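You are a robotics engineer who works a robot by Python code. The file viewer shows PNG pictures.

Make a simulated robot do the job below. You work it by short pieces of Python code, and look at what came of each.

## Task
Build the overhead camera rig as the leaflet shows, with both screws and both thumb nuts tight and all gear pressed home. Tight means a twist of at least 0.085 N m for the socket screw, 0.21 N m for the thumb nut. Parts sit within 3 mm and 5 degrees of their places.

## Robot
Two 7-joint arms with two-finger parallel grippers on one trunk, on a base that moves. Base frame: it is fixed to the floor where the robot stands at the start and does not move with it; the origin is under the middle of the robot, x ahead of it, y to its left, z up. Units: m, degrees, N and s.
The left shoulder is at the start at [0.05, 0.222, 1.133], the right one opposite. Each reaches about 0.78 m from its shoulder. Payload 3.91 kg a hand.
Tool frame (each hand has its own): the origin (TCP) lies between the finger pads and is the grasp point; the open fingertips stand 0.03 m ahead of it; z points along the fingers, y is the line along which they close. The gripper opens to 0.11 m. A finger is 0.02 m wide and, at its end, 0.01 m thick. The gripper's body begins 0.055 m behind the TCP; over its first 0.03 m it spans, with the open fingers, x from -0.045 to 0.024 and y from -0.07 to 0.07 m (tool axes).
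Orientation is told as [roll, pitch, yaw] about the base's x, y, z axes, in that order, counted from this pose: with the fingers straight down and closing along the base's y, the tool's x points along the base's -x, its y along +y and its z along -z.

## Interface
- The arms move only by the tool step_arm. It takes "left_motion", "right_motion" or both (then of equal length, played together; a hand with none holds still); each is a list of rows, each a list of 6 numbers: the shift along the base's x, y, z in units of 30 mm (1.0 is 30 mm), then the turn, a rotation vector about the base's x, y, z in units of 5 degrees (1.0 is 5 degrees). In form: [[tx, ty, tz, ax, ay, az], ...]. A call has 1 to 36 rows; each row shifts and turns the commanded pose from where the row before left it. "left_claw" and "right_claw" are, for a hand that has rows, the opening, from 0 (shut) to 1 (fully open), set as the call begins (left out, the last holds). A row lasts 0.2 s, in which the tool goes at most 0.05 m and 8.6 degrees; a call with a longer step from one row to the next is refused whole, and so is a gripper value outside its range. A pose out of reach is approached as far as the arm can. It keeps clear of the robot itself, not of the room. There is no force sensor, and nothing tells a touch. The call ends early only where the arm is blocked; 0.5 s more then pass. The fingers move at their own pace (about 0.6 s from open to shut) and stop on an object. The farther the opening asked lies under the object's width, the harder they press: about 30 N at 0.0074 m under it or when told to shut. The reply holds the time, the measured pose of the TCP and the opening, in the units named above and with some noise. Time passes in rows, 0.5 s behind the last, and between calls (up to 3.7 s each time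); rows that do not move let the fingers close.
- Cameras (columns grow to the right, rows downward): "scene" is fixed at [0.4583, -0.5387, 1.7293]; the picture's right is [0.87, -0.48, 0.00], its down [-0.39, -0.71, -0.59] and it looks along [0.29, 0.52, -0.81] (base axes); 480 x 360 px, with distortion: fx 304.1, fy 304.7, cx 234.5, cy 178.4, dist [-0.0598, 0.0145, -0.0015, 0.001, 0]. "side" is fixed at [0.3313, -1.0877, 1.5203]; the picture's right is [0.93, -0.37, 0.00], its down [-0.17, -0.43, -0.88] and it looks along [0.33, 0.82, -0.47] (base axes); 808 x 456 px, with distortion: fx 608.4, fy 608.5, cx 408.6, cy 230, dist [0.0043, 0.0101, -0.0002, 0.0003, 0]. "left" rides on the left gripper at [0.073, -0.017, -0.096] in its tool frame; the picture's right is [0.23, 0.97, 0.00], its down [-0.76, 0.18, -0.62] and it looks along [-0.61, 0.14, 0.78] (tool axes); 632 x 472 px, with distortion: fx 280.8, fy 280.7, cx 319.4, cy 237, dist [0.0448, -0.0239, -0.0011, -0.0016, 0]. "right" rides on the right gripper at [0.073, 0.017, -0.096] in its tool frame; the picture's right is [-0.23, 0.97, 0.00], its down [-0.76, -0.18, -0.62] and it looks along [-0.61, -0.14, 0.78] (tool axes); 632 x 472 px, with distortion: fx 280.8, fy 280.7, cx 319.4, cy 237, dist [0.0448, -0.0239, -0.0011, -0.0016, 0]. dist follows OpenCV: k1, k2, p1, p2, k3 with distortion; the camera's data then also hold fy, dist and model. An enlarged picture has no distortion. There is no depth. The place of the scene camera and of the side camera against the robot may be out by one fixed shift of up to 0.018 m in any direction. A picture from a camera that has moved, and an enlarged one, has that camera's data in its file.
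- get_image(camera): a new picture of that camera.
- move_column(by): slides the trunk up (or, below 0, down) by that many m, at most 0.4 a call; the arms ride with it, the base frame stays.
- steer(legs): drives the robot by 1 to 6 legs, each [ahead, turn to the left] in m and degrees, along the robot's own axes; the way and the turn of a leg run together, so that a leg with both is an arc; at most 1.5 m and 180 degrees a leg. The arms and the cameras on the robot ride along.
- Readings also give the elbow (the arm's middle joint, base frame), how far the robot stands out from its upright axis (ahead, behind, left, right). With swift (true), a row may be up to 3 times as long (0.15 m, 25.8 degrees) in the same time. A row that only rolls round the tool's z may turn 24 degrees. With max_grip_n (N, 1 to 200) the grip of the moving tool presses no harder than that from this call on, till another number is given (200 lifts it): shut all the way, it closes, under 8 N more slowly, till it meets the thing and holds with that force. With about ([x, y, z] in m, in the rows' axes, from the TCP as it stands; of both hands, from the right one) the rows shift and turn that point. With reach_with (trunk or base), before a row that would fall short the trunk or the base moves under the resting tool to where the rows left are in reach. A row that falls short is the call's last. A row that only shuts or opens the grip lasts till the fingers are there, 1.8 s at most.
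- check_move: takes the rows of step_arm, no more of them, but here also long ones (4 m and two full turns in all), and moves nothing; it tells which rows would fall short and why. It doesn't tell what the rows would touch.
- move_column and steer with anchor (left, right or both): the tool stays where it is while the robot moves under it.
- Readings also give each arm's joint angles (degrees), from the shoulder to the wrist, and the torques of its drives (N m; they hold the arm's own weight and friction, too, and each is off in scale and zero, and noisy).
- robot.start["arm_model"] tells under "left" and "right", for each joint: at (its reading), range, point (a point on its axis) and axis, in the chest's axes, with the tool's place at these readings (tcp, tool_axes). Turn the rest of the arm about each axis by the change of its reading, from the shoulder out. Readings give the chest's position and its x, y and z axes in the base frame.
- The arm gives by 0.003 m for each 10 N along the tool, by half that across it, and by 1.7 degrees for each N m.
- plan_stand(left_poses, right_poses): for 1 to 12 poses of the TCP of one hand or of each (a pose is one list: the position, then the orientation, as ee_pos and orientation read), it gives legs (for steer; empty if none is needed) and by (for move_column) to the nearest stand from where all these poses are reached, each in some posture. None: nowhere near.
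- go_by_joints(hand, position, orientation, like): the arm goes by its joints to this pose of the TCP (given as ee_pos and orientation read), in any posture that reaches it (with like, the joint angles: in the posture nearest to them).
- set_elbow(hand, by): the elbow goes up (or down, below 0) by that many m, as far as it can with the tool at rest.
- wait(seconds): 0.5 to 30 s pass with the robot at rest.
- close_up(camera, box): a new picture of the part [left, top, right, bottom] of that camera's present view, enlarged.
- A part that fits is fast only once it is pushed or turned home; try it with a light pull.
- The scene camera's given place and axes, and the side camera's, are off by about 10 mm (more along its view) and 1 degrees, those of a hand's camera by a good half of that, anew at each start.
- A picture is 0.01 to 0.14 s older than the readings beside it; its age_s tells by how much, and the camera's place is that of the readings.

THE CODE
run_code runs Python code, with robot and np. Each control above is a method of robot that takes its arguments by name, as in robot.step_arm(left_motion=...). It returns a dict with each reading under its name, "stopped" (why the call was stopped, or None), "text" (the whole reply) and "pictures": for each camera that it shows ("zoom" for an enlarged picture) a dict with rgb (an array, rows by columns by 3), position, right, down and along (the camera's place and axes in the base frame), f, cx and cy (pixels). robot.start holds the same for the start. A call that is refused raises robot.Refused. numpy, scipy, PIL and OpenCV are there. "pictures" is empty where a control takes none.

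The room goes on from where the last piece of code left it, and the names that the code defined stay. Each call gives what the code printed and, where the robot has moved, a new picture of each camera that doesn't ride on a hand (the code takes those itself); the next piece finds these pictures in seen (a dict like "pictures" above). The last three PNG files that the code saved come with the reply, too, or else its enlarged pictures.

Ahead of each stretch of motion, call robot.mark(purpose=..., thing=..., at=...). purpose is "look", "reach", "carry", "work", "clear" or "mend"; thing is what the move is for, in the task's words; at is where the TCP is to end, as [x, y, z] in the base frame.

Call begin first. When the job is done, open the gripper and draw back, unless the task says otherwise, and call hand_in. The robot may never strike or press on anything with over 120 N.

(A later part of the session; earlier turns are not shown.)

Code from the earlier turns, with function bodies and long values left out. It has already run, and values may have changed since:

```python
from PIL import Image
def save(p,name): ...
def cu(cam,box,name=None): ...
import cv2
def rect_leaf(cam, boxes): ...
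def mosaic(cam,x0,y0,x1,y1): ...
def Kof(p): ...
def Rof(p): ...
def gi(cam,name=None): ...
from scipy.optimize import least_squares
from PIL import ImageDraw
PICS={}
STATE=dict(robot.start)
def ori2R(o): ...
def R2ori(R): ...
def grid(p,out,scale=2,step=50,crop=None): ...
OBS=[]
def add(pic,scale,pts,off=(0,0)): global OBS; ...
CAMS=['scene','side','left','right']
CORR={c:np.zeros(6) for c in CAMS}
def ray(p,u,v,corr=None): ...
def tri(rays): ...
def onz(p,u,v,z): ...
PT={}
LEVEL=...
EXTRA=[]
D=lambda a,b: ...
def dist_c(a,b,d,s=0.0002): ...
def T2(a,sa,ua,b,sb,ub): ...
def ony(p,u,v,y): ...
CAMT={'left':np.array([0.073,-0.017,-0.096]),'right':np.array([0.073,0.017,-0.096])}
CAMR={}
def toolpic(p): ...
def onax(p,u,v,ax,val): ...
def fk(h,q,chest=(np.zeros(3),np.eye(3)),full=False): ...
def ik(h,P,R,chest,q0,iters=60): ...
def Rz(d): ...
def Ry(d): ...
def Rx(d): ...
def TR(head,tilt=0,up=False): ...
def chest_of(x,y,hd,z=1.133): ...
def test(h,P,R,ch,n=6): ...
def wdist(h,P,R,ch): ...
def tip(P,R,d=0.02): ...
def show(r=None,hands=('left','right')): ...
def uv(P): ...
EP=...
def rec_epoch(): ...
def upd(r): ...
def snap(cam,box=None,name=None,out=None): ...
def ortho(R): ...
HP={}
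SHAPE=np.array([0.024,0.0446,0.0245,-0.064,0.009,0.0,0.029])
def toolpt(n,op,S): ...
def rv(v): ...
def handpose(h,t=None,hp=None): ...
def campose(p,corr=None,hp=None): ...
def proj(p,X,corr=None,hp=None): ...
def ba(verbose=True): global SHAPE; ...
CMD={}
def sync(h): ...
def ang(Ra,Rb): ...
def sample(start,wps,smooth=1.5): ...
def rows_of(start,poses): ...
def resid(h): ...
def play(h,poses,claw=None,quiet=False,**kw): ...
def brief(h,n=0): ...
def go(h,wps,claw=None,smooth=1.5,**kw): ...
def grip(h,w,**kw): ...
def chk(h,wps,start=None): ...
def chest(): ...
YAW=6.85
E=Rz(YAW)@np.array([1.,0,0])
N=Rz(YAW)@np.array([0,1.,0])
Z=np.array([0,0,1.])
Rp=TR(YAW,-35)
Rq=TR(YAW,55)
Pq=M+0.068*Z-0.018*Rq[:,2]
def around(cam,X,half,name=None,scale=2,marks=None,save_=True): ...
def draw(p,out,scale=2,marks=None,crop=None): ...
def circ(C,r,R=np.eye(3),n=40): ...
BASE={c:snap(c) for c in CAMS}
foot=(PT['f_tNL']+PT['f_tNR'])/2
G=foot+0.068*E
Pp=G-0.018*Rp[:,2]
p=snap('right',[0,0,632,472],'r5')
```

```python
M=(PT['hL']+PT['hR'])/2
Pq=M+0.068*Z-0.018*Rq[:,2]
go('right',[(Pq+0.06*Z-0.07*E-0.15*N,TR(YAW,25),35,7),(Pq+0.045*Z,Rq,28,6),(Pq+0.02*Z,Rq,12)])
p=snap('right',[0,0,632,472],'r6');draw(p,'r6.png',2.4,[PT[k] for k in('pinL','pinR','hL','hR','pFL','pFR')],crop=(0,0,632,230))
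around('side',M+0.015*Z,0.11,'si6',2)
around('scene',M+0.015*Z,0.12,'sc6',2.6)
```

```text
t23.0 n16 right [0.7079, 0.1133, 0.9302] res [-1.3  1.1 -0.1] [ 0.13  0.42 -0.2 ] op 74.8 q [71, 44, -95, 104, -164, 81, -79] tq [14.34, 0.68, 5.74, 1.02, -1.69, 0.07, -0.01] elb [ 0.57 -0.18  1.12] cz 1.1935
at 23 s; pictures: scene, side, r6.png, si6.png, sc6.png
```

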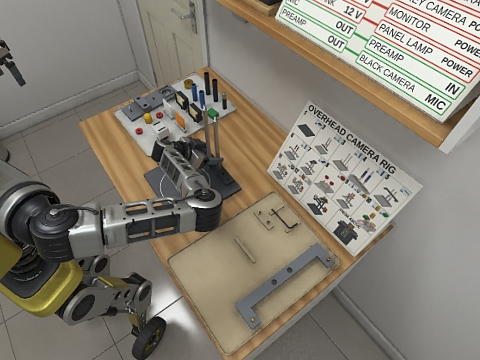

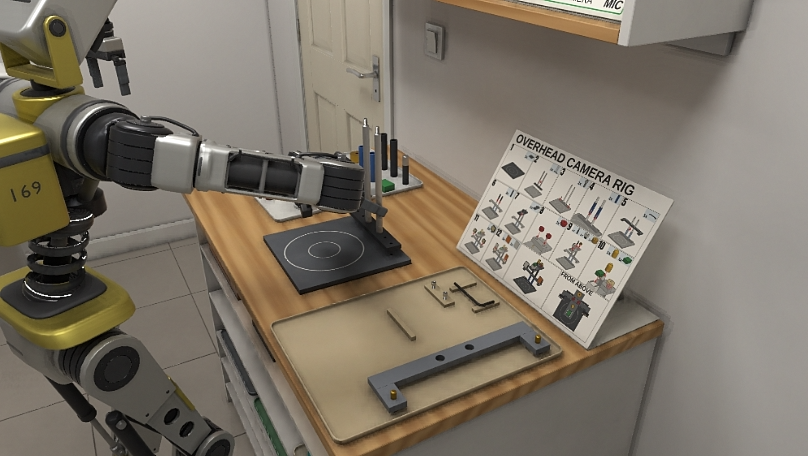

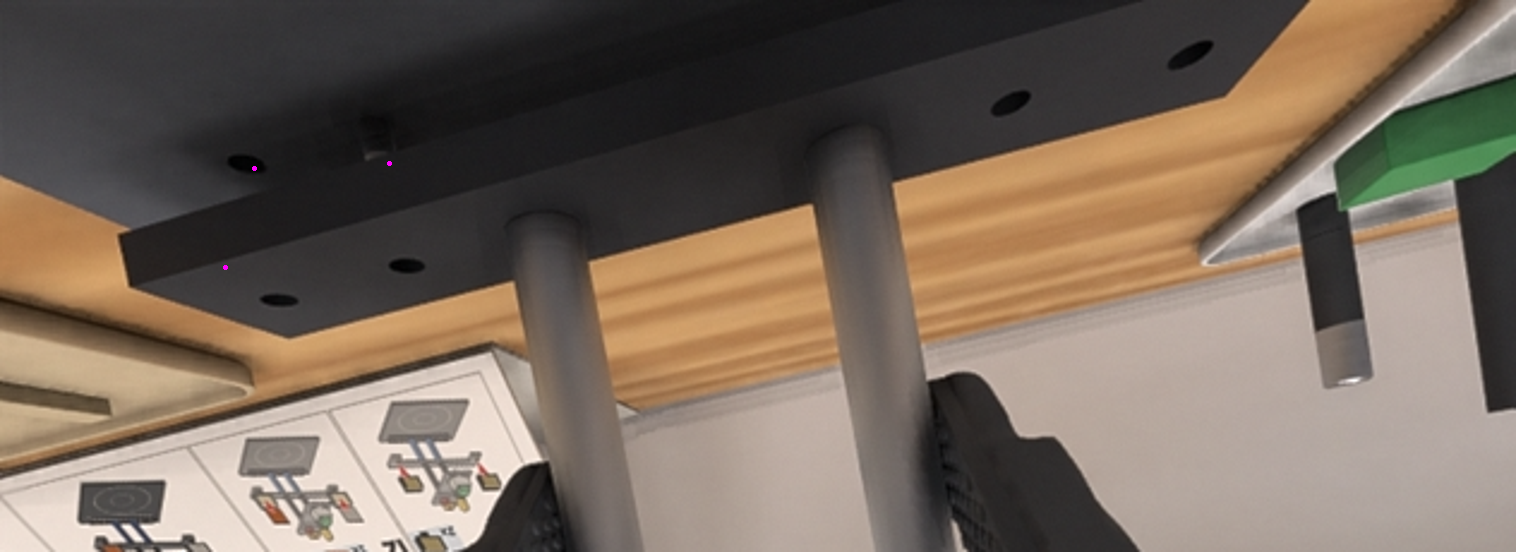

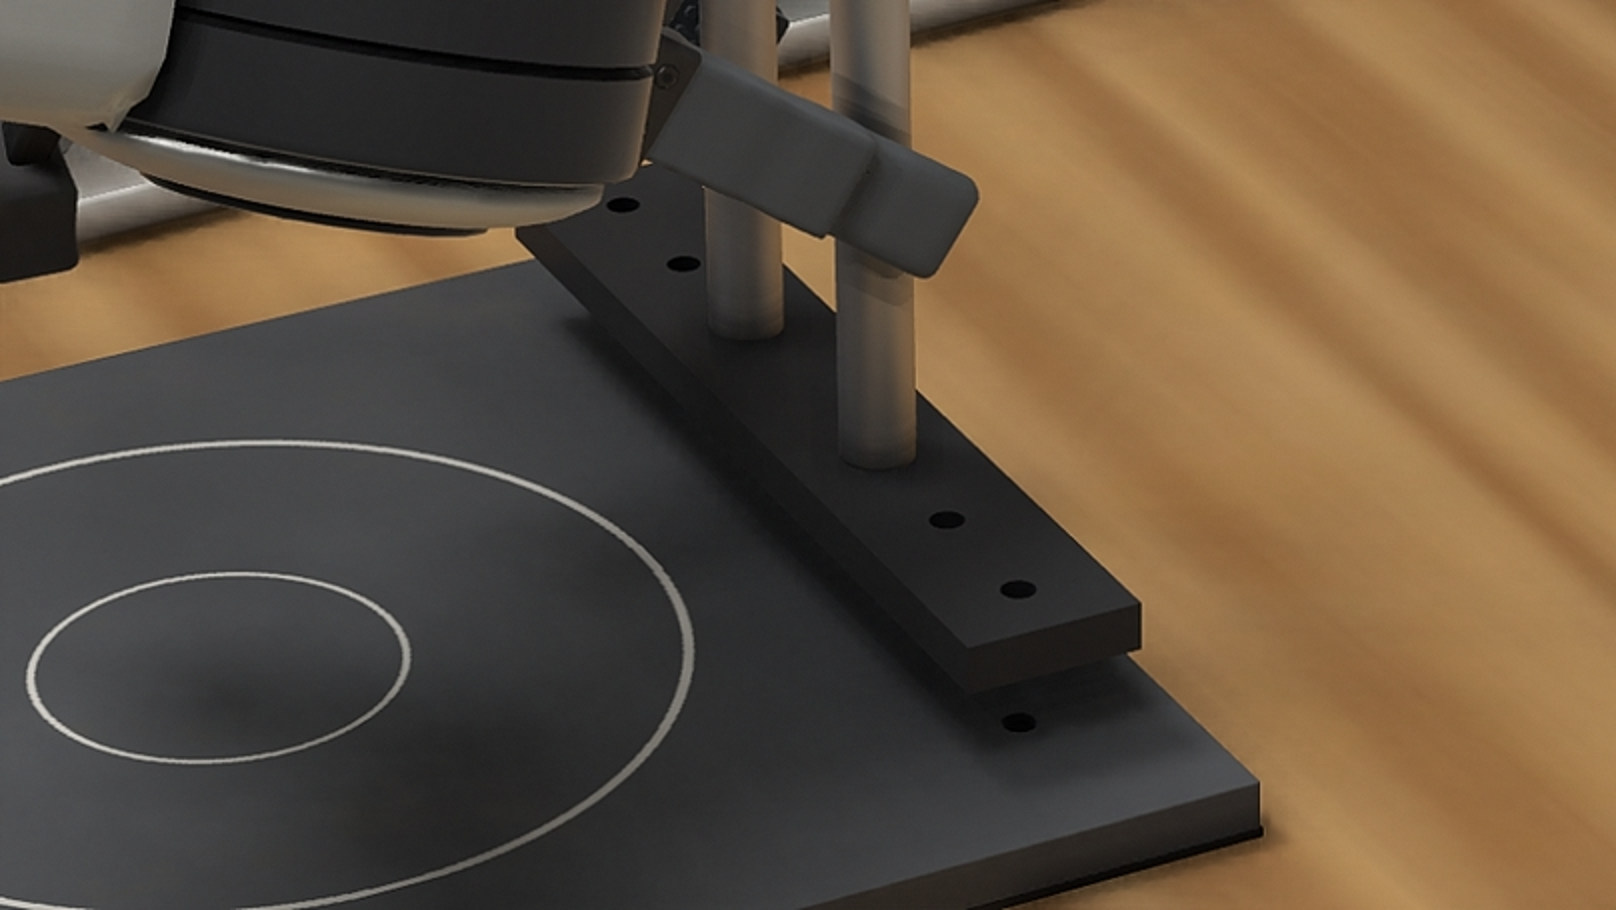

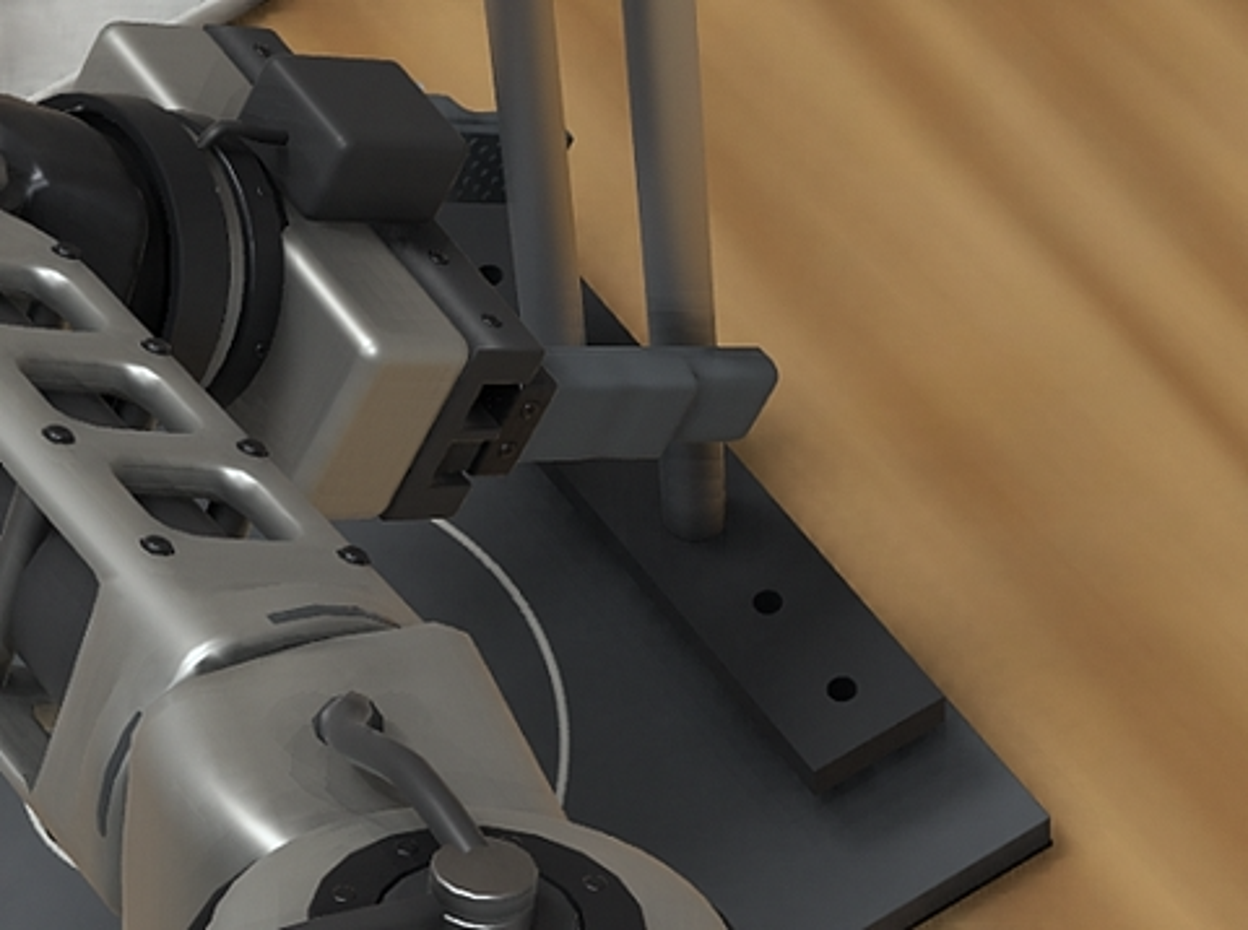

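```python
from scipy import ndimage as ndi
def blob(p,x,y,rad,scale=1,dark=True,off=(0,0)):
    "subpixel centre of a dark spot near (x,y) of the shown picture; returns native pixel coordinates"
    g=p['rgb'].astype(float).sum(2);u=x/scale+off[0]-.5;v=y/scale+off[1]-.5;r=int(np.ceil(rad/scale))
    for it in range(2):
        x0=max(int(round(u))-r,0);y0=max(int(round(v))-r,0);w=g[y0:int(round(v))+r+1,x0:int(round(u))+r+1]
        w=ndi.zoom(w,4,order=1,grid_mode=True,mode='nearest')
        if not dark: w=-w
        bg=np.median(np.r_[w[0],w[-1],w[:,0],w[:,-1]]);lo=np.percentile(w,3);m=w<(bg+lo)/2
        lab,n=ndi.label(m);sz=ndi.sum(m,lab,range(1,n+1));m=ndi.binary_fill_holes(lab==1+np.argmax(sz))
        cy,cx=ndi.center_of_mass(m);u=x0+(cx+.5)/4-.5;v=y0+(cy+.5)/4-.5
    return u,v
def px(x,y,s,off=(0,0)): return (x/s+off[0]-.5,y/s+off[1]-.5)
def addn(pic,name,uv):
    global OBS
    OBS=[o for o in OBS if not(o[0]==pic and o[1]==name)];OBS.append((pic,name,uv[0],uv[1]))
def fitpose(obs,P0,Ra,sp=0.01,sr=0.1,verbose=True):
    "obs: (pic, model point, (u,v)); gives the pose of the model"
    def res(x):
        R=rv(x[3:])@Ra
        return np.concatenate([(proj(PICS[k],P0+x[:3]+R@np.array(X))-np.array(u))/0.5 for k,X,u in obs]+[x[:3]/sp,x[3:]/sr])
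    s=least_squares(res,np.zeros(6),x_scale=1e-3,loss='soft_l1');x=s.x
    if verbose: print('d mm',np.round(Rz(-YAW)@x[:3]*1000,2),'d deg',np.round(np.degrees(Rz(-YAW)@x[3:]),2),'res px',np.round(np.linalg.norm(s.fun[:-6].reshape(-1,2),axis=1)*.5,1),'sd',np.round(np.sqrt(np.diag(np.linalg.inv(s.jac.T@s.jac)))[:3]*1000,2))
    return P0+x[:3],rv(x[3:])@Ra
addn('r6','hR',blob(PICS['r6'],247,163,32,2.4));addn('si6','hR',blob(PICS['si6'],1018,722,28,2))
add('si6',2,dict(pFR=(1260,782)));add('sc6',2.6,dict(pFR=(1050,818)))
for k,s,pts in(('sc_plate',3,dict(hL=(833,155),hR=(1148,526.5))),('si_plate',2,dict(hL=(1012.5,163),hR=(1333,483.5)))):
    for n,(x,y) in pts.items(): addn(k,n,blob(PICS[k],x,y,22,s))
FT={'m_h1':(0,.09,.01),'m_h2':(0,.06,.01),'m_h3':(0,-.06,.01),'m_h4':(0,-.09,.01)}
for k,s,r_,pts in(('r6',2.4,34,dict(m_h1=(1190,55),m_h2=(1010,103),m_h3=(407,266),m_h4=(279,300))),('si6',2,27,dict(m_h1=(623,205),m_h2=(683,264),m_h3=(947,520),m_h4=(1018,589))),('sc6',2.6,24,dict(m_h3=(767,602),m_h4=(842,689)))):
    for n,(x,y) in pts.items(): addn(k,n,blob(PICS[k],x,y,r_,s))
add('r6',2.4,dict(m_tNR=(130,288),m_tFR=(289,338),m_bNR=(118,235)));add('si6',2,dict(m_tNR=(968,647),m_tFR=(1141,602)));add('sc6',2.6,dict(m_tNR=(812,773),m_tFR=(944,697)))
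ba()
M=(PT['hL']+PT['hR'])/2;d=PT['hL']-PT['hR'];print(M,np.degrees(np.arctan2(-d[0],d[1])))
FT.update(m_tNR=(-.018,-.105,.01),m_tFR=(.018,-.105,.01),m_bNR=(-.018,-.105,0))
for n in FT: 
    if n in PT: print(n,Rz(-YAW)@(PT[n]-M)*1000)
for n in('pinL','pinR','hL','hR'): print(n,Rz(-YAW)@(PT[n]-M)*1000)
Pm,Rm=fitpose([(o[0],FT[o[1]],o[2:4]) for o in OBS if o[1] in FT],M,Rz(YAW),sp=0.1)
```

```text
scene [ -0.7 -12.8   2.7] [-0.8  -0.41 -0.18] sd [1.5 1.5 0.8] [0.08 0.08 0.05]
side [  5.2 -10.5  -2.3] [-0.5  -0.3  -0.34] sd [1.1 1.  0.9] [0.04 0.05 0.04]
left [ 7.1  0.7 -3.3] [ 0.02  0.36 -0.1 ] sd [0.1 0.4 0.5] [0.07 0.07 0.06]
right [3.6 1.9 5.9] [ 0.05 -0.26 -0.18] sd [0.1 0.4 0.4] [0.06 0.05 0.05]
shape [ 23.4272  46.238   25.3874 -64.2249   9.6651   0.9166  29.6267] hL [0.7127 0.2033 0.8313] sd [0.4494 0.4183 0.5433]
l1 1.22 (left:A- 3.3); r3 0.79 (right:B- 2.0); si_h2 1.29 (left:B+ 2.4); si_hands 1.40 (left:B+ 3.8)
hp {('right', 7.8): [-0.6, -0.19, 0.77, -0.07, -0.01, -0.06], ('right', 15.3): [0.23, -0.02, -0.42, -0.0, -0.02, 0.03], ('right', 23.0): [0.66, 0.07, -0.34, -0.05, -0.02, 0.03]}
[0.7235 0.114  0.8313] 6.836248959630883
m_h1 [ 1.1544 91.6545 28.5948]
m_h2 [ 1.0371 61.446  28.5822]
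m_h3 [  0.5212 -59.4285  28.5914]
m_h4 [  0.3943 -89.5429  28.5872]
m_tNR [ -17.6424 -104.4328   28.6968]
m_tFR [  18.3491 -104.4327   28.4717]
pinL [-0.0076 59.9202  8.02  ]
pinR [  0.1821 -59.51     7.0977]
hL [ 0.0216 90.0064  0.0051]
hR [ -0.0216 -90.0064  -0.0051]
d mm [ 0.4   0.64 18.75] d deg [ 0.12  0.43 -0.04] res px [2.  1.8 0.1 0.4 0.4 0.4 0.3 0.3 0.2 0.2 0.3 0.4 0.2 0.4 0.4 0.6 0.1] sd [0.13 0.1  0.09]
at 23 s; pictures: none, as the robot has not moved
```

```python
FS={c:np.zeros(2) for c in CAMS}  # focal scale, k1
def proj(p,X,corr=None,hp=None,fs=None):
    pos,R=campose(p,corr,hp);fs=(FS if fs is None else fs)[p['cam']]
    q=(np.atleast_2d(X)-pos)@R
    x=q[:,0]/q[:,2];y=q[:,1]/q[:,2];k=1+fs[0]+fs[1]*(x*x+y*y);x=x*k;y=y*k
    if p.get('dist') is not None:
        k1,k2,p1,p2,k3=p['dist'];r2=x*x+y*y;f=1+k1*r2+k2*r2*r2+k3*r2**3
        x,y=x*f+2*p1*x*y+p2*(r2+2*x*x),y*f+p1*(r2+2*y*y)+2*p2*x*y
    uv=np.c_[p['f']*x+p['cx'],p.get('fy',p['f'])*y+p['cy']]
    return uv[0] if np.ndim(X)==1 else uv
def ray(p,u,v,corr=None):
    pos,R=campose(p,corr);fs=FS[p['cam']]
    if p.get('dist') is not None:
        K=Kof(p);K[1,1]=p.get('fy',p['f'])
        x,y=cv2.undistortPoints(np.array([[[u,v]]],float),K,np.array(p['dist']))[0,0]
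    else: x=(u-p['cx'])/p['f'];y=(v-p['cy'])/p['f']
    k=1+fs[0]+fs[1]*(x*x+y*y)
    d=R@np.array([x/k,y/k,1.]);return pos,d/np.linalg.norm(d)
def ba(verbose=True):
    global SHAPE
    names=sorted({o[1] for o in OBS if ':' not in o[1]})
    names=[n for n in names if len({(PICS[o[0]]['cam'],PICS[o[0]]['t'] if PICS[o[0]]['cam'] in CAMT else 0) for o in OBS if o[1]==n})>=2]
    obs=[o for o in OBS if o[1] in names or ':' in o[1]]
    X0=np.array([PT[n] if n in PT else tri([ray(PICS[o[0]],o[2],o[3]) for o in obs if o[1]==n]) for n in names])
    idx={n:i for i,n in enumerate(names)}
    pics=sorted({o[0] for o in obs})
    eps=sorted({(PICS[k]['cam'],PICS[k]['t']) for k in pics if PICS[k]['cam'] in CAMT}|{(o[1].split(':')[0],PICS[o[0]]['t']) for o in obs if ':' in o[1]},key=lambda e:e[1])
    G={k:[o for o in obs if o[0]==k] for k in pics}
    UV={k:np.array([o[2:4] for o in G[k]]) for k in pics}
    SG={k:np.array([(1.5 if o[1][-1] in'+-' else 0.7) if ':' in o[1] else 0.5 for o in G[k]])[:,None]*(1.0 if PICS[k]['cam'] not in CAMT else max(1.0,PICS[k]['f']/900)) for k in pics}
    n0=24+7+8;n1=n0+6*len(eps)
    def un(x):
        return {c:x[6*i:6*i+6] for i,c in enumerate(CAMS)},x[24:31],{c:x[31+2*i:33+2*i] for i,c in enumerate(CAMS)},{e:x[n0+6*i:n0+6*i+6] for i,e in enumerate(eps)},x[n1:].reshape(-1,3)
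    def picres(k,corr,S,fs,hp,X):
        p=PICS[k];Y=[]
        for o in G[k]:
            if ':' in o[1]:
                h,n=o[1].split(':');P,R=handpose(h,p['t'],hp);Y.append(P+R@toolpt(n,EP[p['t']][h][2],S))
            else: Y.append(X[idx[o[1]]])
        return proj(p,np.array(Y),corr,hp,fs)-UV[k]
    def rest(corr,S,fs,hp,X):
        r=[]
        for c in CAMS:
            r.append(corr[c]/(np.array([.012,.012,.015,.012,.012,.012]) if c in('scene','side') else np.array([.005,.005,.005,.008,.008,.008])));r.append(fs[c]/np.array([.005,.005]))
        r.append((S-np.array([0.0245,0.0446,0.0245,-0.064,0.009,0.0,0.029]))/np.array([.0006,.003,.003,.003,.001,.0005,.001]))
        for e in eps: r.append(hp[e]/np.array([.0005]*3+[.001]*3))
        for g in LEVEL:
            z=np.array([X[idx[n],2] for n in g if n in idx])
            if len(z)>1: r.append((z-z.mean())/0.0002)
        Pn={n:X[idx[n]] for n in names}
        for e in EXTRA: r.append(np.atleast_1d(e(corr,Pn)))
        return np.concatenate(r)
    x=np.r_[np.concatenate([CORR[c] for c in CAMS]),SHAPE,np.concatenate([FS[c] for c in CAMS]),np.concatenate([HP.get(e,np.zeros(6)) for e in eps]),X0.ravel()]
    dep={}
    for k in pics:
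        c=CAMS.index(PICS[k]['cam']);d=list(range(6*c,6*c+6))+[31+2*c,32+2*c]
        if any(':' in o[1] for o in G[k]): d+=list(range(24,31))
        for i,e in enumerate(eps):
            if e[1]==PICS[k]['t']: d+=list(range(n0+6*i,n0+6*i+6))
        for o in G[k]:
            if o[1] in idx: d+=list(range(n1+3*idx[o[1]],n1+3*idx[o[1]]+3))
        dep[k]=d
    def jac(f,d):
        r=f(*un(x));J=np.zeros((len(r),len(x)))
        for j in d:
            y=x.copy();y[j]+=1e-6;J[:,j]=(f(*un(y))-r)/1e-6
        return r,J
    for it in range(5):
        B=[jac(lambda *a,k=k:(picres(k,*a)/SG[k]).ravel(),dep[k]) for k in pics]+[jac(rest,range(len(x)))]
        r=np.concatenate([b[0] for b in B]);J=np.vstack([b[1] for b in B])
        w=1/np.sqrt(np.sqrt(1+(r/2)**2));A=(J*w[:,None]).T@(J*w[:,None])
        dx=np.linalg.solve(A,-(J*w[:,None]).T@(r*w));x=x+dx
        if np.abs(dx).max()<3e-5: break
    sd=np.sqrt(np.diag(np.linalg.inv(A)))
    corr,S,fs,hp,X=un(x);sc,sS,sf,_,sX=un(sd)
    CORR.update({c:corr[c].copy() for c in CAMS});FS.update({c:fs[c].copy() for c in CAMS});PT.update({n:X[idx[n]].copy() for n in names});HP.update({e:hp[e].copy() for e in eps});SHAPE=S.copy()
    if verbose:
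        for c in CAMS: print(c,np.round(CORR[c][:3]*1000,1),np.round(np.degrees(CORR[c][3:]),2),'f%',np.round(fs[c]*100,2),'sd',np.round(sc[c][:3]*1000,1),np.round(sf[c]*100,2))
        print('shape',np.round(S*1000,1),'hL',PT['hL'],'sd',np.round(sX[idx['hL']]*1000,2),'cost %.0f'%((r*w)**2).sum())
        out=[]
        for k in pics:
            n=np.linalg.norm(picres(k,corr,S,fs,hp,X),axis=1)
            if n.max()>1.5 or verbose>1: out.append('%s %.2f (%s %.1f)'%(k,np.sqrt((n**2).mean()),G[k][n.argmax()][1],n.max()))
        print('; '.join(out))
        print('hp',{e:np.round(np.r_[hp[e][:3]*1000,np.degrees(hp[e][3:])],2).tolist() for e in eps[-2:]})
EXTRA+= [dist_c('m_h1','m_h4',.18,.0001),dist_c('m_h2','m_h3',.12,.0001),dist_c('f_h1','f_h4',.18,.0002),dist_c('f_tNL','f_tNR',.21,.0002)]
ba(2)
M=(PT['hL']+PT['hR'])/2;d=PT['hL']-PT['hR'];print(M,np.degrees(np.arctan2(-d[0],d[1])))
Pm,Rm=fitpose([(o[0],FT[o[1]],o[2:4]) for o in OBS if o[1] in FT],M,Rz(YAW),sp=0.1)
```

```text
scene [ -0.5 -11.2   1.1] [-0.71 -0.44 -0.17] f% [0.22 0.06] sd [1.6 1.7 3. ] [0.3  0.37]
side [ 4.2 -9.8  1.8] [-0.47 -0.28 -0.35] f% [-0.24  0.23] sd [1.3 1.  2.8] [0.23 0.37]
left [ 7.   0.4 -2.6] [ 0.01  0.41 -0.11] f% [-0.08 -0.29] sd [0.2 0.4 0.5] [0.23 0.35]
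right [3.6 1.7 6.7] [ 0.03 -0.26 -0.17] f% [-0.38  0.01] sd [0.1 0.4 0.5] [0.14 0.14]
shape [ 23.4  46.   25.3 -63.8   9.6   0.8  29.8] hL [0.7125 0.2035 0.8314] sd [0.47 0.42 0.55] cost 211
l1 1.22 (left:A- 3.1); l2 0.34 (wpin 0.8); l_plate 0.18 (pNL 0.2); l_t1 0.52 (foam 1.3); r1 0.51 (right:A- 1.0); r2 0.64 (scrA 1.3); r3 0.82 (right:B- 2.1); r6 0.25 (m_tFR 0.5); r_m 0.32 (f_tNR 0.5); r_plate 0.17 (pNR 0.2); sc6 0.32 (m_tNR 0.6); sc_b 1.05 (bar_p1 1.4); sc_k 0.46 (kb_FR 0.8); sc_m 0.55 (f_tNR 0.9); sc_plate 0.42 (pFR 0.7); sc_t1 0.51 (hd_bNR 1.1); sc_t2 0.16 (mic 0.3); si3 0.67 (right:B- 1.2); si6 0.23 (m_tFR 0.4); si_h2 1.31 (left:B+ 2.6); si_hands 1.42 (left:B+ 4.0); si_k 0.25 (kb_FR 0.5); si_m 0.35 (tipR 0.8); si_plate 0.24 (pFR 0.4); si_t1 0.50 (nutA 1.2); si_t2 0.14 (wt 0.4)
hp {('right', 15.3): [0.12, 0.02, -0.08, -0.0, -0.01, 0.02], ('right', 23.0): [0.69, -0.2, -0.43, -0.02, -0.01, 0.01]}
[0.7232 0.1142 0.8314] 6.816278011697713
d mm [ 0.46  0.59 18.8 ] d deg [ 0.16  0.45 -0.1 ] res px [0.2 0.3 0.2 0.4 0.2 0.1 0.3 0.2 0.1 0.1 0.2 0.5 0.4 0.3 0.4 0.6 0.3] sd [0.11 0.09 0.09]
at 23 s; pictures: none, as the robot has not moved
```

```python
YAW=6.82;E=Rz(YAW)@np.array([1.,0,0]);N=Rz(YAW)@np.array([0,1.,0])
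def corrected(h,Po,Ro,Pt,Rt):
    dR=Rt@Ro.T;P,R=CMD[h];return Pt+dR@(P-Po),dR@R
Pc,Rc=corrected('right',Pm,Rm,M,Rz(YAW))
go('right',[(Pc+0.012*Z,Rc,5),(Pc+0.004*Z,Rc,3)],smooth=1)
def mast_now(Pg,Rg,nm):
    p=around('side',M+0.015*Z,0.11,nm,1.5,save_=False);p2=around('scene',M+0.015*Z,0.12,nm+'c',save_=False);ob=[]
    for q,k,ns in((p,nm,('m_h1','m_h2','m_h3','m_h4')),(p2,nm+'c',('m_h3','m_h4'))):
        for n in ns:
            u=proj(q,Pg+Rg@np.array(FT[n]))+.5;ob.append((k,FT[n],blob(q,u[0],u[1],14 if q is p else 9)))
    draw(p,'a.png',1.5,[M+Rz(YAW)@np.array(FT[n]) for n in FT])
    return fitpose(ob,M,Rz(YAW),sp=0.1,sr=0.01)
Pm,Rm=mast_now(M+0.004*Z,Rz(YAW),'si7')
```

```text
t24.5 n6 right [0.7067, 0.1124, 0.9165] res [-1.5  0.7  1.2] [-0.   -0.05 -0.16] op 74.8 q [74, 42, -102, 103, -164, 80, -74] tq [12.68, 2.52, 5.01, 1.12, -1.07, 0.33, -0.06] elb [ 0.57 -0.18  1.12] cz 1.1933
d mm [-0.4  -0.08  4.96] d deg [-0.16  0.    0.  ] res px [0.  0.  0.1 0.1 0.1 0.1] sd [0.2  0.45 0.31]
at 25 s; pictures: scene, side, a.png
```

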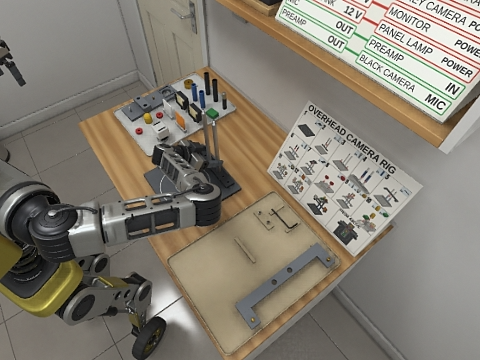

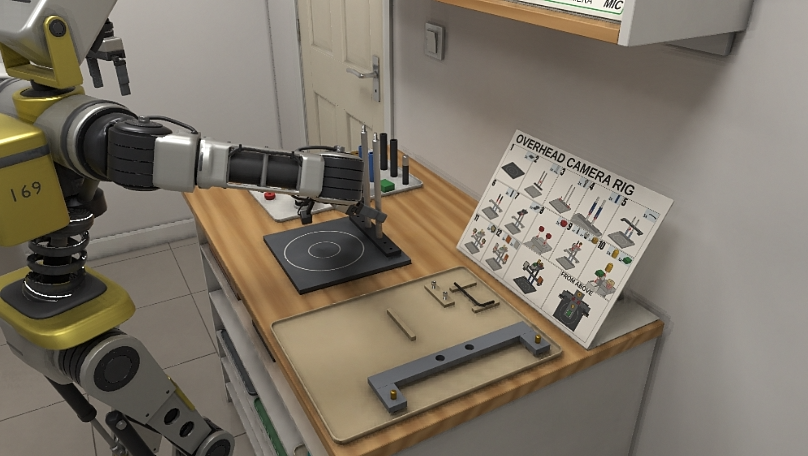

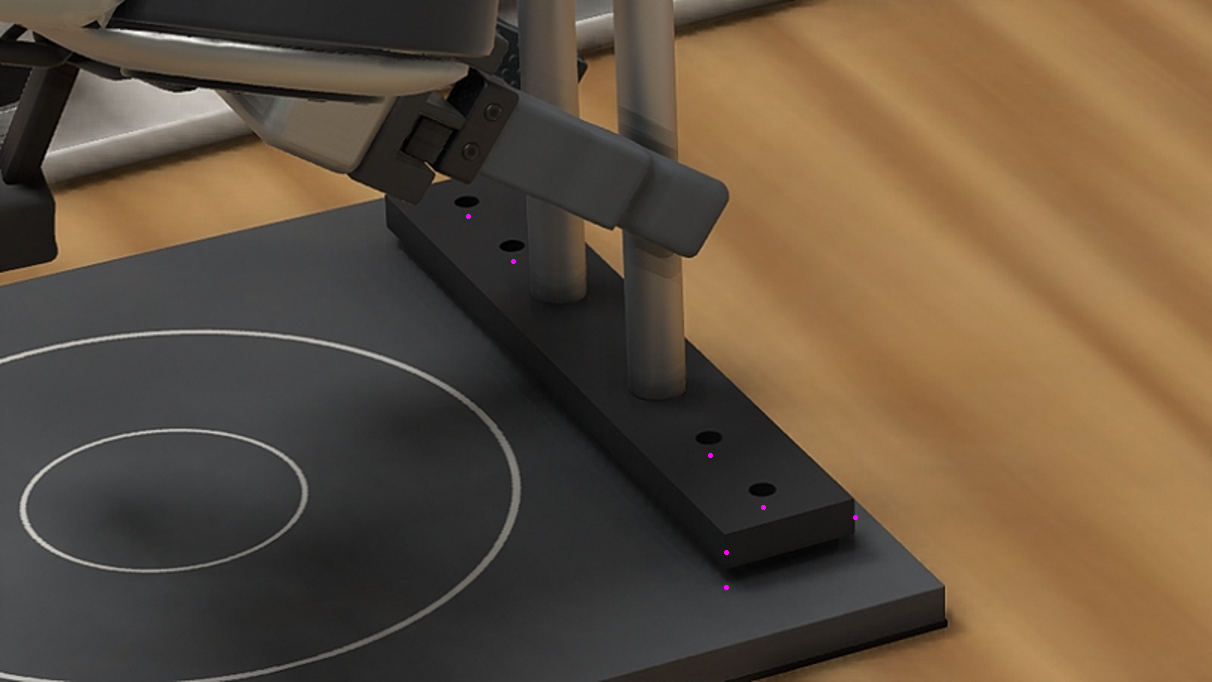

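```python
go('right',[(Pc-0.003*Z+0.0003*E,Rc,3)],smooth=1)
Pm,Rm=mast_now(M,Rz(YAW),'si8')
```

```text
t25.5 n4 right [0.7069, 0.1122, 0.9115] res [-1.6  0.5  3.2] [ 0.22 -0.02 -0.13] op 74.8 q [76, 42, -106, 102, -164, 79, -71] tq [11.03, 1.26, 3.38, 0.68, -0.35, 0.19, -0.11] elb [ 0.57 -0.17  1.13] cz 1.1934
d mm [-0.15  0.4  -0.05] d deg [ 0.07 -0.    0.02] res px [0.3 0.2 0.3 0.3 1.  0.7] sd [0.35 0.95 0.58]
at 25 s; pictures: scene, side, a.png
```

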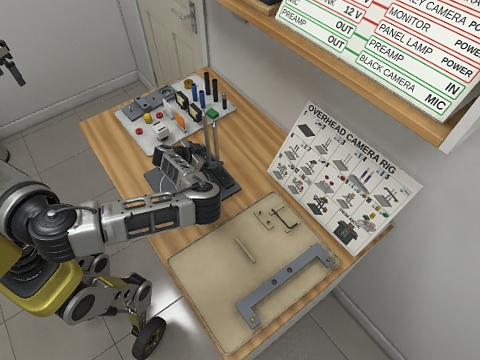

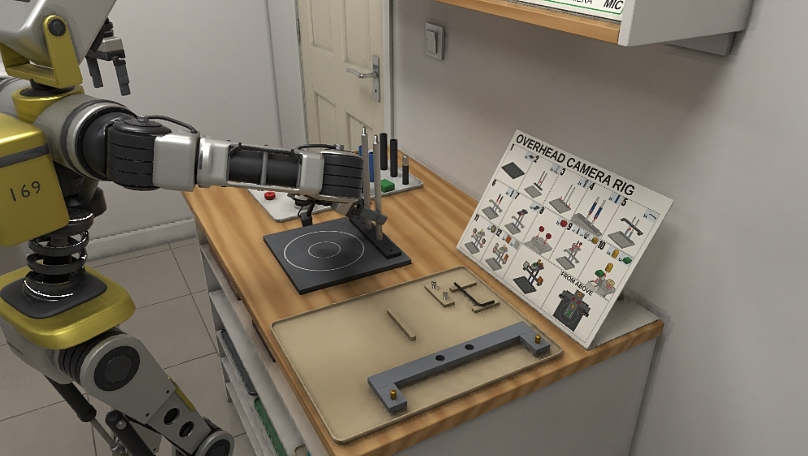

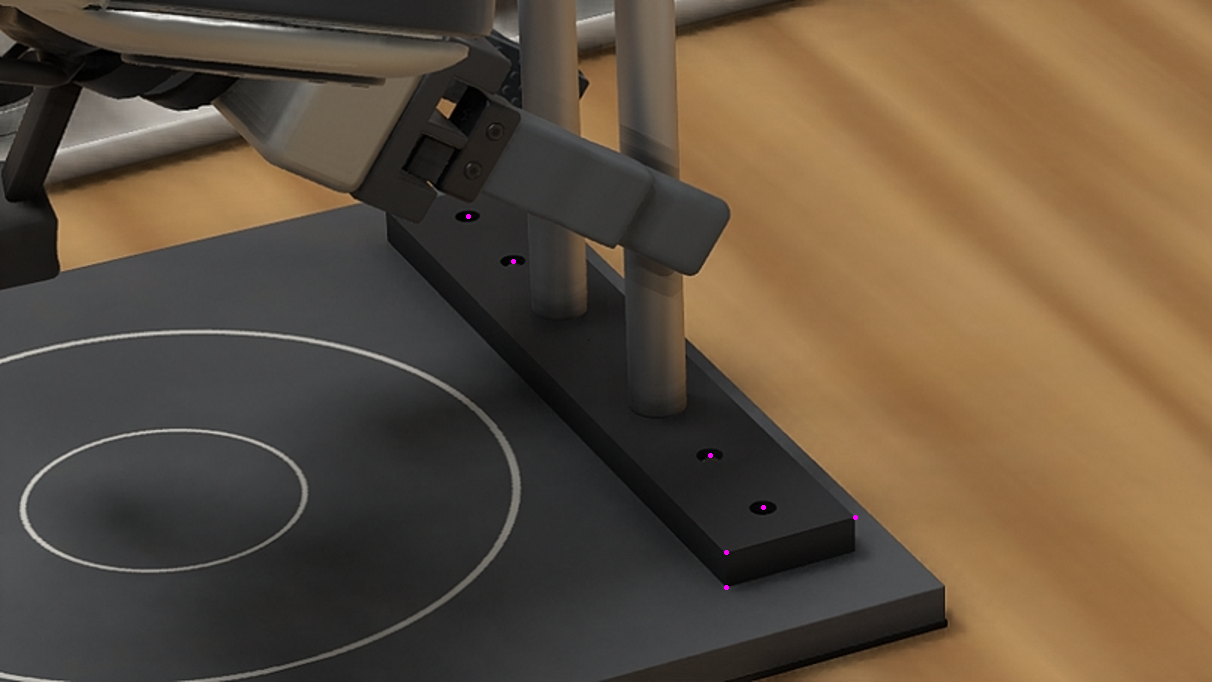

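```python
def ray_tool(p,u,v,h):
    o,d=ray(p,u,v);P,R=handpose(h,p['t']);return R.T@(o-P),R.T@d
for uv_ in[(265,55),(395,60),(470,145),(345,145)]:
    o,d=ray_tool(PICS['sc6'],*px(*uv_,2.6),'right');print(o+d*(-0.045-o[0])/d[0])
def boxpts(lo,hi,st=0.004):
    g=[np.linspace(a,b,max(2,int(np.ceil((b-a)/st))+1)) for a,b in zip(lo,hi)]
    X=np.stack(np.meshgrid(*g,indexing='ij'),-1).reshape(-1,3)
    return X[(np.isclose(X,lo)|np.isclose(X,hi)).any(1)]
def hand_pts(h,op):
    s=1 if h=='right' else -1
    L=[boxpts((-.024,-.054,-.108),(.024,.054,-.055)),boxpts((-.047,-.021,-.11),(-.024,.021,-.058))]
    for g in(1,-1):
        for (z0,z1,w,t) in((0.005,0.03,.0105,.011),(-.04,0.005,.012,.016),(-.055,-.04,.013,.017)):
            a,b=sorted((g*op/2,g*(op/2+t)));L.append(boxpts((-w,a,z0),(w,b,z1),0.003))
    a=np.linspace(0,2*np.pi,40)
    for z in np.arange(-.15,-.105,.005): L.append(np.c_[.039*np.cos(a),.039*np.sin(a),np.full(40,z)])
    for ph in np.linspace(-1.4,1.4,15): L.append(np.c_[.052*np.cos(ph)*np.cos(a),.052*np.cos(ph)*np.sin(a),np.full(40,-.19+.045*np.sin(ph))])
    L.append(boxpts((-.016,-.016,-.032),(.016,.016,-.002))@CAMR[h].T+CAMT[h])
    L.append(np.linspace([.035,0,-.14],[.075,s*.018,-.135],10))
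    return np.vstack(L)
def cyl_d(X,C,r,z0,z1):
    dr=np.linalg.norm(X[:,:2]-np.array(C)[:2],axis=1)-r;dz=np.maximum(z0-X[:,2],X[:,2]-z1)
    return np.where((dr>0)&(dz>0),np.hypot(dr,dz),np.maximum(dr,dz))
RODS={'L':M+0.03*N,'R':M-0.03*N}
def rod_clear(h,P,R,op,r=0.008):
    X=hand_pts(h,op)@R.T+P
    return min(cyl_d(X,C,r,M[2],M[2]+0.263).min() for C in RODS.values())
HOLE={'L':M+0.09*N,'R':M-0.09*N}
for al in(0,8,12,15,20):
    out=[]
    for ps in(0,30,50,60,70,80,90,100):
        R=TR(YAW+90+ps,al);P=HOLE['R']+(0.010+0.003)*Z-0.03*R[:,2]
        out.append(rod_clear('right',P,R,0.02)*1000)
    print(al,np.round(out,1))
```

```text
[-0.045   0.0126 -0.0968]
[-0.045   0.0137 -0.0608]
[-0.045  -0.0154 -0.0604]
[-0.045  -0.0173 -0.0956]
0 [ 1.2  0.3  0.  -1.7 -5.6 -2.7 -2.  -2.7]
8 [17.8 11.8 17.3 10.2  0.9 -2.9 -2.  -2.9]
12 [24.4 17.9 19.2 16.3  6.9 -1.1 -2.  -2.9]
15 [29.4 22.7 21.6 20.9 11.5  2.5 -2.  -2.9]
20 [38.  30.9 27.  26.8 19.1  9.7  0.9 -2.9]
at 25 s; pictures: none, as the robot has not moved
```

```python
for al in(16,18,20,22,25):
    out=[]
    for ps in range(-90,91,10):
        R=TR(YAW+90+ps,al,True);P=HOLE['R']+(0.010+0.002)*Z-R@np.array([-0.004,0,0.03])
        out.append(rod_clear('right',P,R,0.02)*1000)
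    print(al,np.round(out,0))
def sim(h,poses,q0=None,ch=None,every=3):
    q=np.array(STATE[h+'_joint angles'] if q0 is None else q0,float);ch=ch or chest()
    for i,(P,R) in enumerate(poses):
        q,e=ik(h,P,R,ch,q)
        if i%every==0 or i==len(poses)-1 or e>1e-3:
            pts=fk(h,q,ch,True)[2];print(i,np.round(q),'err %.1f'%(e*1000),'elb',np.round(pts[3],2),'wr',np.round(pts[5],2))
    return q
sB=PT['scrB'];print(sB,PT['scrA'])
AL=20
def scr_pose(C,ztip,head,al=AL,up=True,xo=-0.004):
    R=TR(head,al,up);return np.array([C[0],C[1],ztip])-R@np.array([xo,0,0.03]),R
P,R=CMD['right']
w=[(P-0.06*E+0.04*Z,TR(YAW,50)),(P-0.06*E+0.06*Z-0.15*N,TR(YAW,15)),scr_pose(sB,0.88,YAW+180)]
w+=[scr_pose(sB,0.84,YAW+180),scr_pose(sB,0.88,YAW+180),scr_pose(HOLE['R'],0.88,YAW+170),scr_pose(HOLE['R'],0.848,YAW+170)]+[scr_pose(HOLE['R'],0.848,YAW+a) for a in(130,90,50,10,50,90,130,170)]
q=sim('right',sample(CMD['right'],w),every=5)
chk('right',w)
```

```text
16 [-2.  1.  9. 19. 27. 29. 25. 16.  7. -3. -7. -7. -7. -6.  2. 10.  9.  1. -2.]
18 [-2.  3. 12. 22. 27. 29. 26. 17.  8. -1. -7. -7. -7. -7.  1.  9. 12.  3. -2.]
20 [-1.  6. 15. 25. 27. 29. 27. 18. 10.  1. -6. -6. -6. -8.  0.  8. 14.  6. -1.]
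22 [ 0.  9. 19. 27. 27. 29. 28. 20. 13.  4.  0. -0. -3. -6. -1.  7. 13.  9.  0.]
25 [ 4. 14. 23. 27. 28. 29. 30. 24. 18. 12.  9.  8.  6.  2. -1.  5. 11. 14.  4.]
[ 0.7746 -0.177   0.8455] [ 0.7689 -0.1334  0.8455]
0 [  80.   41. -110.  104. -161.   79.  -69.] err 0.0 elb [ 0.57 -0.17  1.14] wr [0.54 0.09 1.03]
5 [  90.   65. -103.  119. -123.   75.  -94.] err 0.0 elb [ 0.54 -0.29  1.19] wr [ 0.58 -0.    1.13]
10 [  89.   66. -103.   74.  -82.   83. -148.] err 0.0 elb [ 0.54 -0.29  1.19] wr [ 0.77 -0.13  1.12]
12 [  76.   53.  -89.   38.  -84.   95. -169.] err 9.1 elb [ 0.56 -0.23  1.15] wr [ 0.83 -0.17  1.08]
13 [  73.   53.  -89.   35.  -84.   93. -169.] err 22.2 elb [ 0.56 -0.23  1.14] wr [ 0.83 -0.18  1.07]
14 [  75.   53.  -89.   35.  -84.   95. -169.] err 16.2 elb [ 0.56 -0.23  1.14] wr [ 0.84 -0.17  1.08]
15 [  77.   49.  -88.   34.  -84.   98. -168.] err 0.0 elb [ 0.57 -0.21  1.15] wr [ 0.84 -0.14  1.09]
20 [  77.   37.  -87.   42.  -81.   95. -140.] err 0.0 elb [ 0.57 -0.15  1.14] wr [0.81 0.01 1.08]
25 [  72.   42.  -84.   50.  -77.   84. -111.] err 0.0 elb [ 0.57 -0.18  1.12] wr [ 0.79 -0.01  1.06]
30 [ 69.  53. -83.  68. -78.  68. -69.] err 0.0 elb [ 0.55 -0.23  1.13] wr [ 0.76 -0.04  1.06]
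35 [ 70.  60. -87.  83. -91.  55. -20.] err 0.0 elb [ 0.54 -0.26  1.14] wr [ 0.71 -0.04  1.06]
40 [  71.   59.  -90.   91. -112.   57.   34.] err 0.0 elb [ 0.55 -0.26  1.14] wr [ 0.68 -0.02  1.06]
45 [  71.   59.  -90.   91. -113.   58.   37.] err 0.0 elb [ 0.55 -0.26  1.14] wr [ 0.68 -0.02  1.06]
50 [ 71.  60. -89.  83. -92.  54. -17.] err 0.0 elb [ 0.54 -0.26  1.14] wr [ 0.71 -0.04  1.06]
55 [ 70.  54. -85.  69. -78.  66. -67.] err 0.0 elb [ 0.55 -0.24  1.13] wr [ 0.76 -0.04  1.06]
60 [  73.   43.  -85.   51.  -76.   82. -109.] err 0.0 elb [ 0.57 -0.18  1.13] wr [ 0.79 -0.02  1.06]
65 [  75.   33.  -88.   37.  -80.   92. -142.] err 0.0 elb [ 0.57 -0.13  1.13] wr [0.81 0.02 1.06]
right hand would fall short: row 4 (row 4: joint 7 at its end (1 is at the shoulder); short by 0.03 m and 0.0 degrees; another posture of the arm reaches the last pose; with reach_with the robot looks for a place from which the rows are in reach)
at 25 s; pictures: scene, side
```

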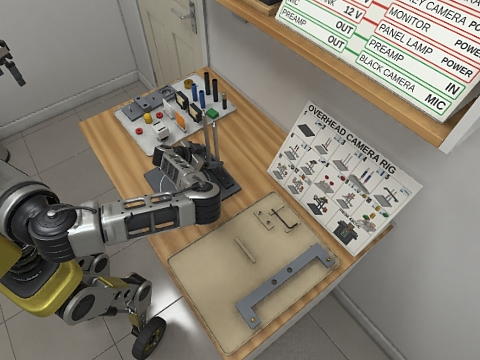

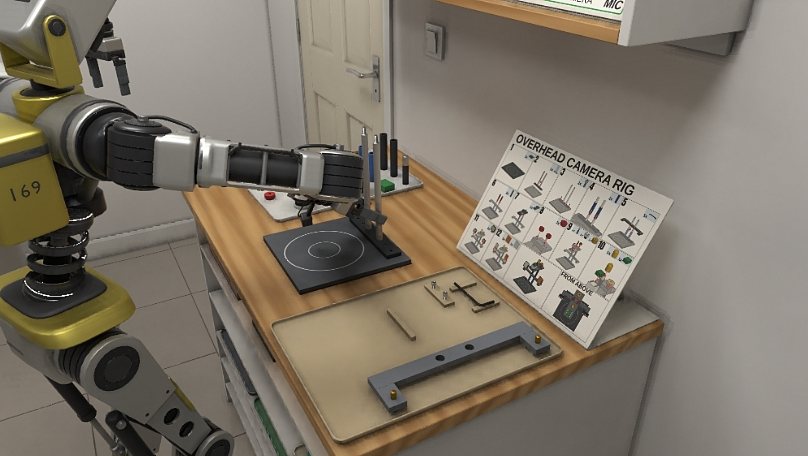

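```python
b=np.array([-0.85,0.75,0.2])/1000
CMD['right']=(CMD['right'][0]+b,CMD['right'][1])
AL=15
def scr_pose(C,ztip,head,al=AL,up=False,xo=0.002):
    R=TR(head,al,up);return np.array([C[0],C[1],ztip])-R@np.array([xo,0,0.03]),R
P,R=CMD['right']
wret=[(P-0.045*E+0.03*Z,TR(YAW,54),20),(P-0.09*E+0.08*Z-0.19*N,TR(YAW,30),40)]
ps=sample(CMD['right'],wret);print([round(rod_clear('right',*p,0.10)*1000) for p in ps])
q1=sim('right',ps,every=4)
Ph,Rh=scr_pose(sB,0.93,YAW+90)
q2,e=ik('right',Ph,Rh,chest(),[75,60,-90,65,100,-80,-80]);print(q2,e)
for s in np.linspace(0,1,9):
    P_,R_,pts,_=fk('right',q1+s*(q2-q1),chest(),True);X=hand_pts('right',0.1)@R_.T+P_
    print(np.round(P_,3),np.round(R_[:,2],2),'rod %.0f'%(rod_clear('right',P_,R_,0.1)*1000),'minz %.3f maxx %.3f'%(X[:,2].min(),X[:,0].max()))
w=[scr_pose(sB,0.84,YAW+90),scr_pose(sB,0.88,YAW+90),scr_pose(HOLE['R'],0.88,YAW+163),scr_pose(HOLE['R'],0.848,YAW+163)]+[scr_pose(HOLE['R'],0.848,YAW+a) for a in(130,90,50,17)]
q=sim('right',sample((Ph,Rh),w),q2,every=5)
```

```text
[12, 12, 19, 25, 36, 43, 56, 82, 109, 120]
0 [  81.   40. -113.  103. -161.   78.  -67.] err 0.0 elb [ 0.57 -0.16  1.15] wr [0.55 0.09 1.02]
4 [  87.   52. -111.  121. -153.   83.  -71.] err 0.0 elb [ 0.57 -0.22  1.18] wr [0.52 0.05 1.08]
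8 [  98.   85. -109.  132. -128.   74. -100.] err 0.0 elb [ 0.48 -0.36  1.19] wr [ 0.54 -0.09  1.15]
9 [  99.   87. -109.  132. -126.   74. -103.] err 0.0 elb [ 0.47 -0.37  1.19] wr [ 0.55 -0.1   1.15]
[ 78.9538  75.0503 -85.4199  65.9435 104.5308 -79.2511 -75.5342] 3.752273347277576e-06
[ 0.641 -0.087  0.989] [ 0.5   0.06 -0.87] rod 120 minz 0.957 maxx 0.672
[ 0.618 -0.025  0.982] [ 0.18  0.42 -0.89] rod 89 minz 0.928 maxx 0.656
[0.639 0.031 1.029] [ 0.09  0.76 -0.64] rod 37 minz 0.965 maxx 0.684
[0.714 0.044 1.092] [ 0.31  0.9  -0.31] rod 34 minz 1.040 maxx 0.778
[ 0.813 -0.003  1.125] [ 0.66  0.74 -0.13] rod 52 minz 1.084 maxx 0.879
[ 0.886 -0.091  1.104] [ 0.9   0.37 -0.24] rod 153 minz 1.067 maxx 0.934
[ 0.897 -0.171  1.04 ] [ 0.82  0.06 -0.57] rod 214 minz 0.983 maxx 0.946
[ 0.848 -0.203  0.977] [ 0.45  0.02 -0.89] rod 238 minz 0.923 maxx 0.915
[ 0.775 -0.183  0.959] [-0.03  0.26 -0.97] rod 233 minz 0.928 maxx 0.845
0 [ 78.  75. -86.  65. 105. -78. -76.] err 0.0 elb [ 0.51 -0.33  1.17] wr [ 0.78 -0.23  1.13]
5 [ 74.  70. -87.  63. 106. -75. -85.] err 0.0 elb [ 0.53 -0.31  1.16] wr [ 0.78 -0.2   1.09]
10 [  77.   55.  -88.   60.  102.  -83. -108.] err 0.0 elb [ 0.56 -0.24  1.15] wr [ 0.79 -0.08  1.09]
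15 [  75.   40.  -90.   51.  100.  -84. -124.] err 0.0 elb [ 0.57 -0.17  1.13] wr [0.79 0.01 1.06]
20 [ 74.  49. -89.  62. 101. -74. -86.] err 0.0 elb [ 0.56 -0.21  1.13] wr [ 0.77 -0.02  1.06]
25 [ 74.  55. -90.  75.  95. -63. -42.] err 0.0 elb [ 0.55 -0.24  1.14] wr [ 0.74 -0.03  1.06]
30 [ 75.  58. -94.  85.  81. -58.   7.] err 0.0 elb [ 0.55 -0.25  1.15] wr [ 0.7  -0.02  1.06]
35 [ 76.  56. -95.  88.  71. -63.  47.] err 0.0 elb [ 0.56 -0.24  1.15] wr [0.68 0.   1.06]
at 25 s; pictures: none, as the robot has not moved
```

```python
for dE,dN,dz,tl in[(-0.06,-0.30,0.08,35),(-0.03,-0.30,0.09,40)]:
    wret=[(P-0.045*E+0.03*Z,TR(YAW,54),20),(P-0.07*E+0.06*Z-0.1*N,TR(YAW,48),40),(P+dE*E+dz*Z+dN*N,TR(YAW,tl),40)]
    ps=sample(CMD['right'],wret);print([round(rod_clear('right',*p,0.10)*1000) for p in ps])
    q1=sim('right',ps,every=40)
    for s in np.linspace(0,1,7):
        P_,R_,pts,_=fk('right',q1+s*(q2-q1),chest(),True);X=hand_pts('right',0.1)@R_.T+P_
        print(np.round(P_,3),np.round(R_[:,2],2),'rod %.0f'%(rod_clear('right',P_,R_,0.1)*1000),'minz %.3f maxx %.3f maxz %.2f'%(X[:,2].min(),X[:,0].max(),X[:,2].max()))
```

```text
[12, 13, 21, 27, 43, 45, 61, 89, 123, 160, 192, 205]
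0 [  81.   40. -113.  103. -161.   78.  -67.] err 0.0 elb [ 0.57 -0.16  1.15] wr [0.55 0.09 1.02]
11 [  99.  106. -108.  125. -125.   61. -126.] err 0.0 elb [ 0.38 -0.42  1.18] wr [ 0.58 -0.21  1.14]
[ 0.684 -0.193  0.989] [ 0.57  0.07 -0.82] rod 205 minz 0.958 maxx 0.717 maxz 1.19
[ 0.698 -0.104  1.014] [ 0.42  0.58 -0.7 ] rod 116 minz 0.949 maxx 0.730 maxz 1.20
[ 0.766 -0.076  1.092] [ 0.58  0.76 -0.3 ] rod 120 minz 1.027 maxx 0.822 maxz 1.20
[ 0.859 -0.134  1.133] [ 0.88  0.47 -0.1 ] rod 183 minz 1.087 maxx 0.915 maxz 1.25
[ 0.903 -0.22   1.085] [ 0.93  0.04 -0.36] rod 253 minz 1.048 maxx 0.939 maxz 1.22
[ 0.864 -0.244  0.995] [ 0.57 -0.08 -0.82] rod 260 minz 0.939 maxx 0.929 maxz 1.20
[ 0.775 -0.183  0.959] [-0.03  0.26 -0.97] rod 233 minz 0.928 maxx 0.845 maxz 1.19
[12, 12, 19, 25, 35, 42, 49, 67, 94, 126, 158, 187, 199]
0 [  81.   40. -113.  103. -161.   78.  -67.] err 0.0 elb [ 0.57 -0.16  1.15] wr [0.55 0.09 1.02]
12 [  99.  103. -108.  121. -129.   57. -124.] err 0.0 elb [ 0.4  -0.41  1.18] wr [ 0.59 -0.2   1.14]
[ 0.713 -0.189  0.999] [ 0.64  0.08 -0.77] rod 198 minz 0.969 maxx 0.748 maxz 1.19
[ 0.723 -0.103  1.021] [ 0.49  0.57 -0.67] rod 116 minz 0.955 maxx 0.755 maxz 1.20
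[ 0.785 -0.078  1.097] [ 0.62  0.73 -0.28] rod 127 minz 1.031 maxx 0.839 maxz 1.20
[ 0.87  -0.138  1.136] [ 0.89  0.44 -0.09] rod 191 minz 1.090 maxx 0.924 maxz 1.25
[ 0.908 -0.224  1.087] [ 0.94  0.01 -0.35] rod 255 minz 1.050 maxx 0.946 maxz 1.22
[ 0.866 -0.246  0.995] [ 0.57 -0.09 -0.82] rod 259 minz 0.939 maxx 0.931 maxz 1.20
[ 0.775 -0.183  0.959] [-0.03  0.26 -0.97] rod 233 minz 0.928 maxx 0.845 maxz 1.19
at 25 s; pictures: none, as the robot has not moved
```

```python
def hold(h,n): return [CMD[h]]*n
robot.mark(purpose='clear',thing='mast',at=(P-0.06*E+0.08*Z-0.30*N).tolist())
wret=[(P-0.045*E+0.03*Z,TR(YAW,54),20),(P-0.07*E+0.06*Z-0.1*N,TR(YAW,48),40),(P-0.06*E+0.08*Z-0.30*N,TR(YAW,35),42)]
play('right',hold('right',2)+sample(CMD['right'],wret),claw=0.10)
q1=np.array(STATE['right_joint angles'])
worst=[]
for s in np.linspace(0,1,13):
    P_,R_=fk('right',q1+s*(q2-q1),chest());X=hand_pts('right',0.1)@R_.T+P_;worst.append((rod_clear('right',P_,R_,0.1),X[:,2].min(),-X[:,0].max()))
print(np.min(worst,0))
if np.min(worst,0)[0]>0.08:
    robot.mark(purpose='reach',thing='socket screw',at=Ph.tolist())
    r=upd(robot.go_by_joints(hand='right',position=Ph.tolist(),orientation=R2ori(Rh).tolist(),like=q2.tolist()))
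    CMD['right']=(Ph,Rh);print(r['stopped']);brief('right')
    p=around('right',sB,0.07,'r9',1.5,[PT['scrA'],PT['scrB'],PT['key5'],PT['sb_NR'],PT['sb_FR'],PT['sb_NL']])
```

```text
t29.1 n14 right [0.6823, -0.1928, 0.9896] res [-1.4 -0.3  1.1] [0.23 0.13 0.05] op 100.3 q [85, 106, -96, 125, -124, 58, -124] tq [2.55, 1.33, 4.85, 0.29, -0.6, -0.33, -0.08] elb [ 0.39 -0.42  1.19] cz 1.1911
[ 0.1111  0.9137 -0.9454]
None
t34.6 n0 right [0.7744, -0.1822, 0.9606] res [-0.9  0.6  1.1] [0.3  0.04 0.08] op 100.3 q [74, 75, -80, 66, 103, -80, -76] tq [9.2, 3.48, 4.72, 0.8, 0.39, 0.05, -0.05] elb [ 0.51 -0.33  1.17] cz 1.1937
at 35 s; pictures: scene, side, r9.png
```

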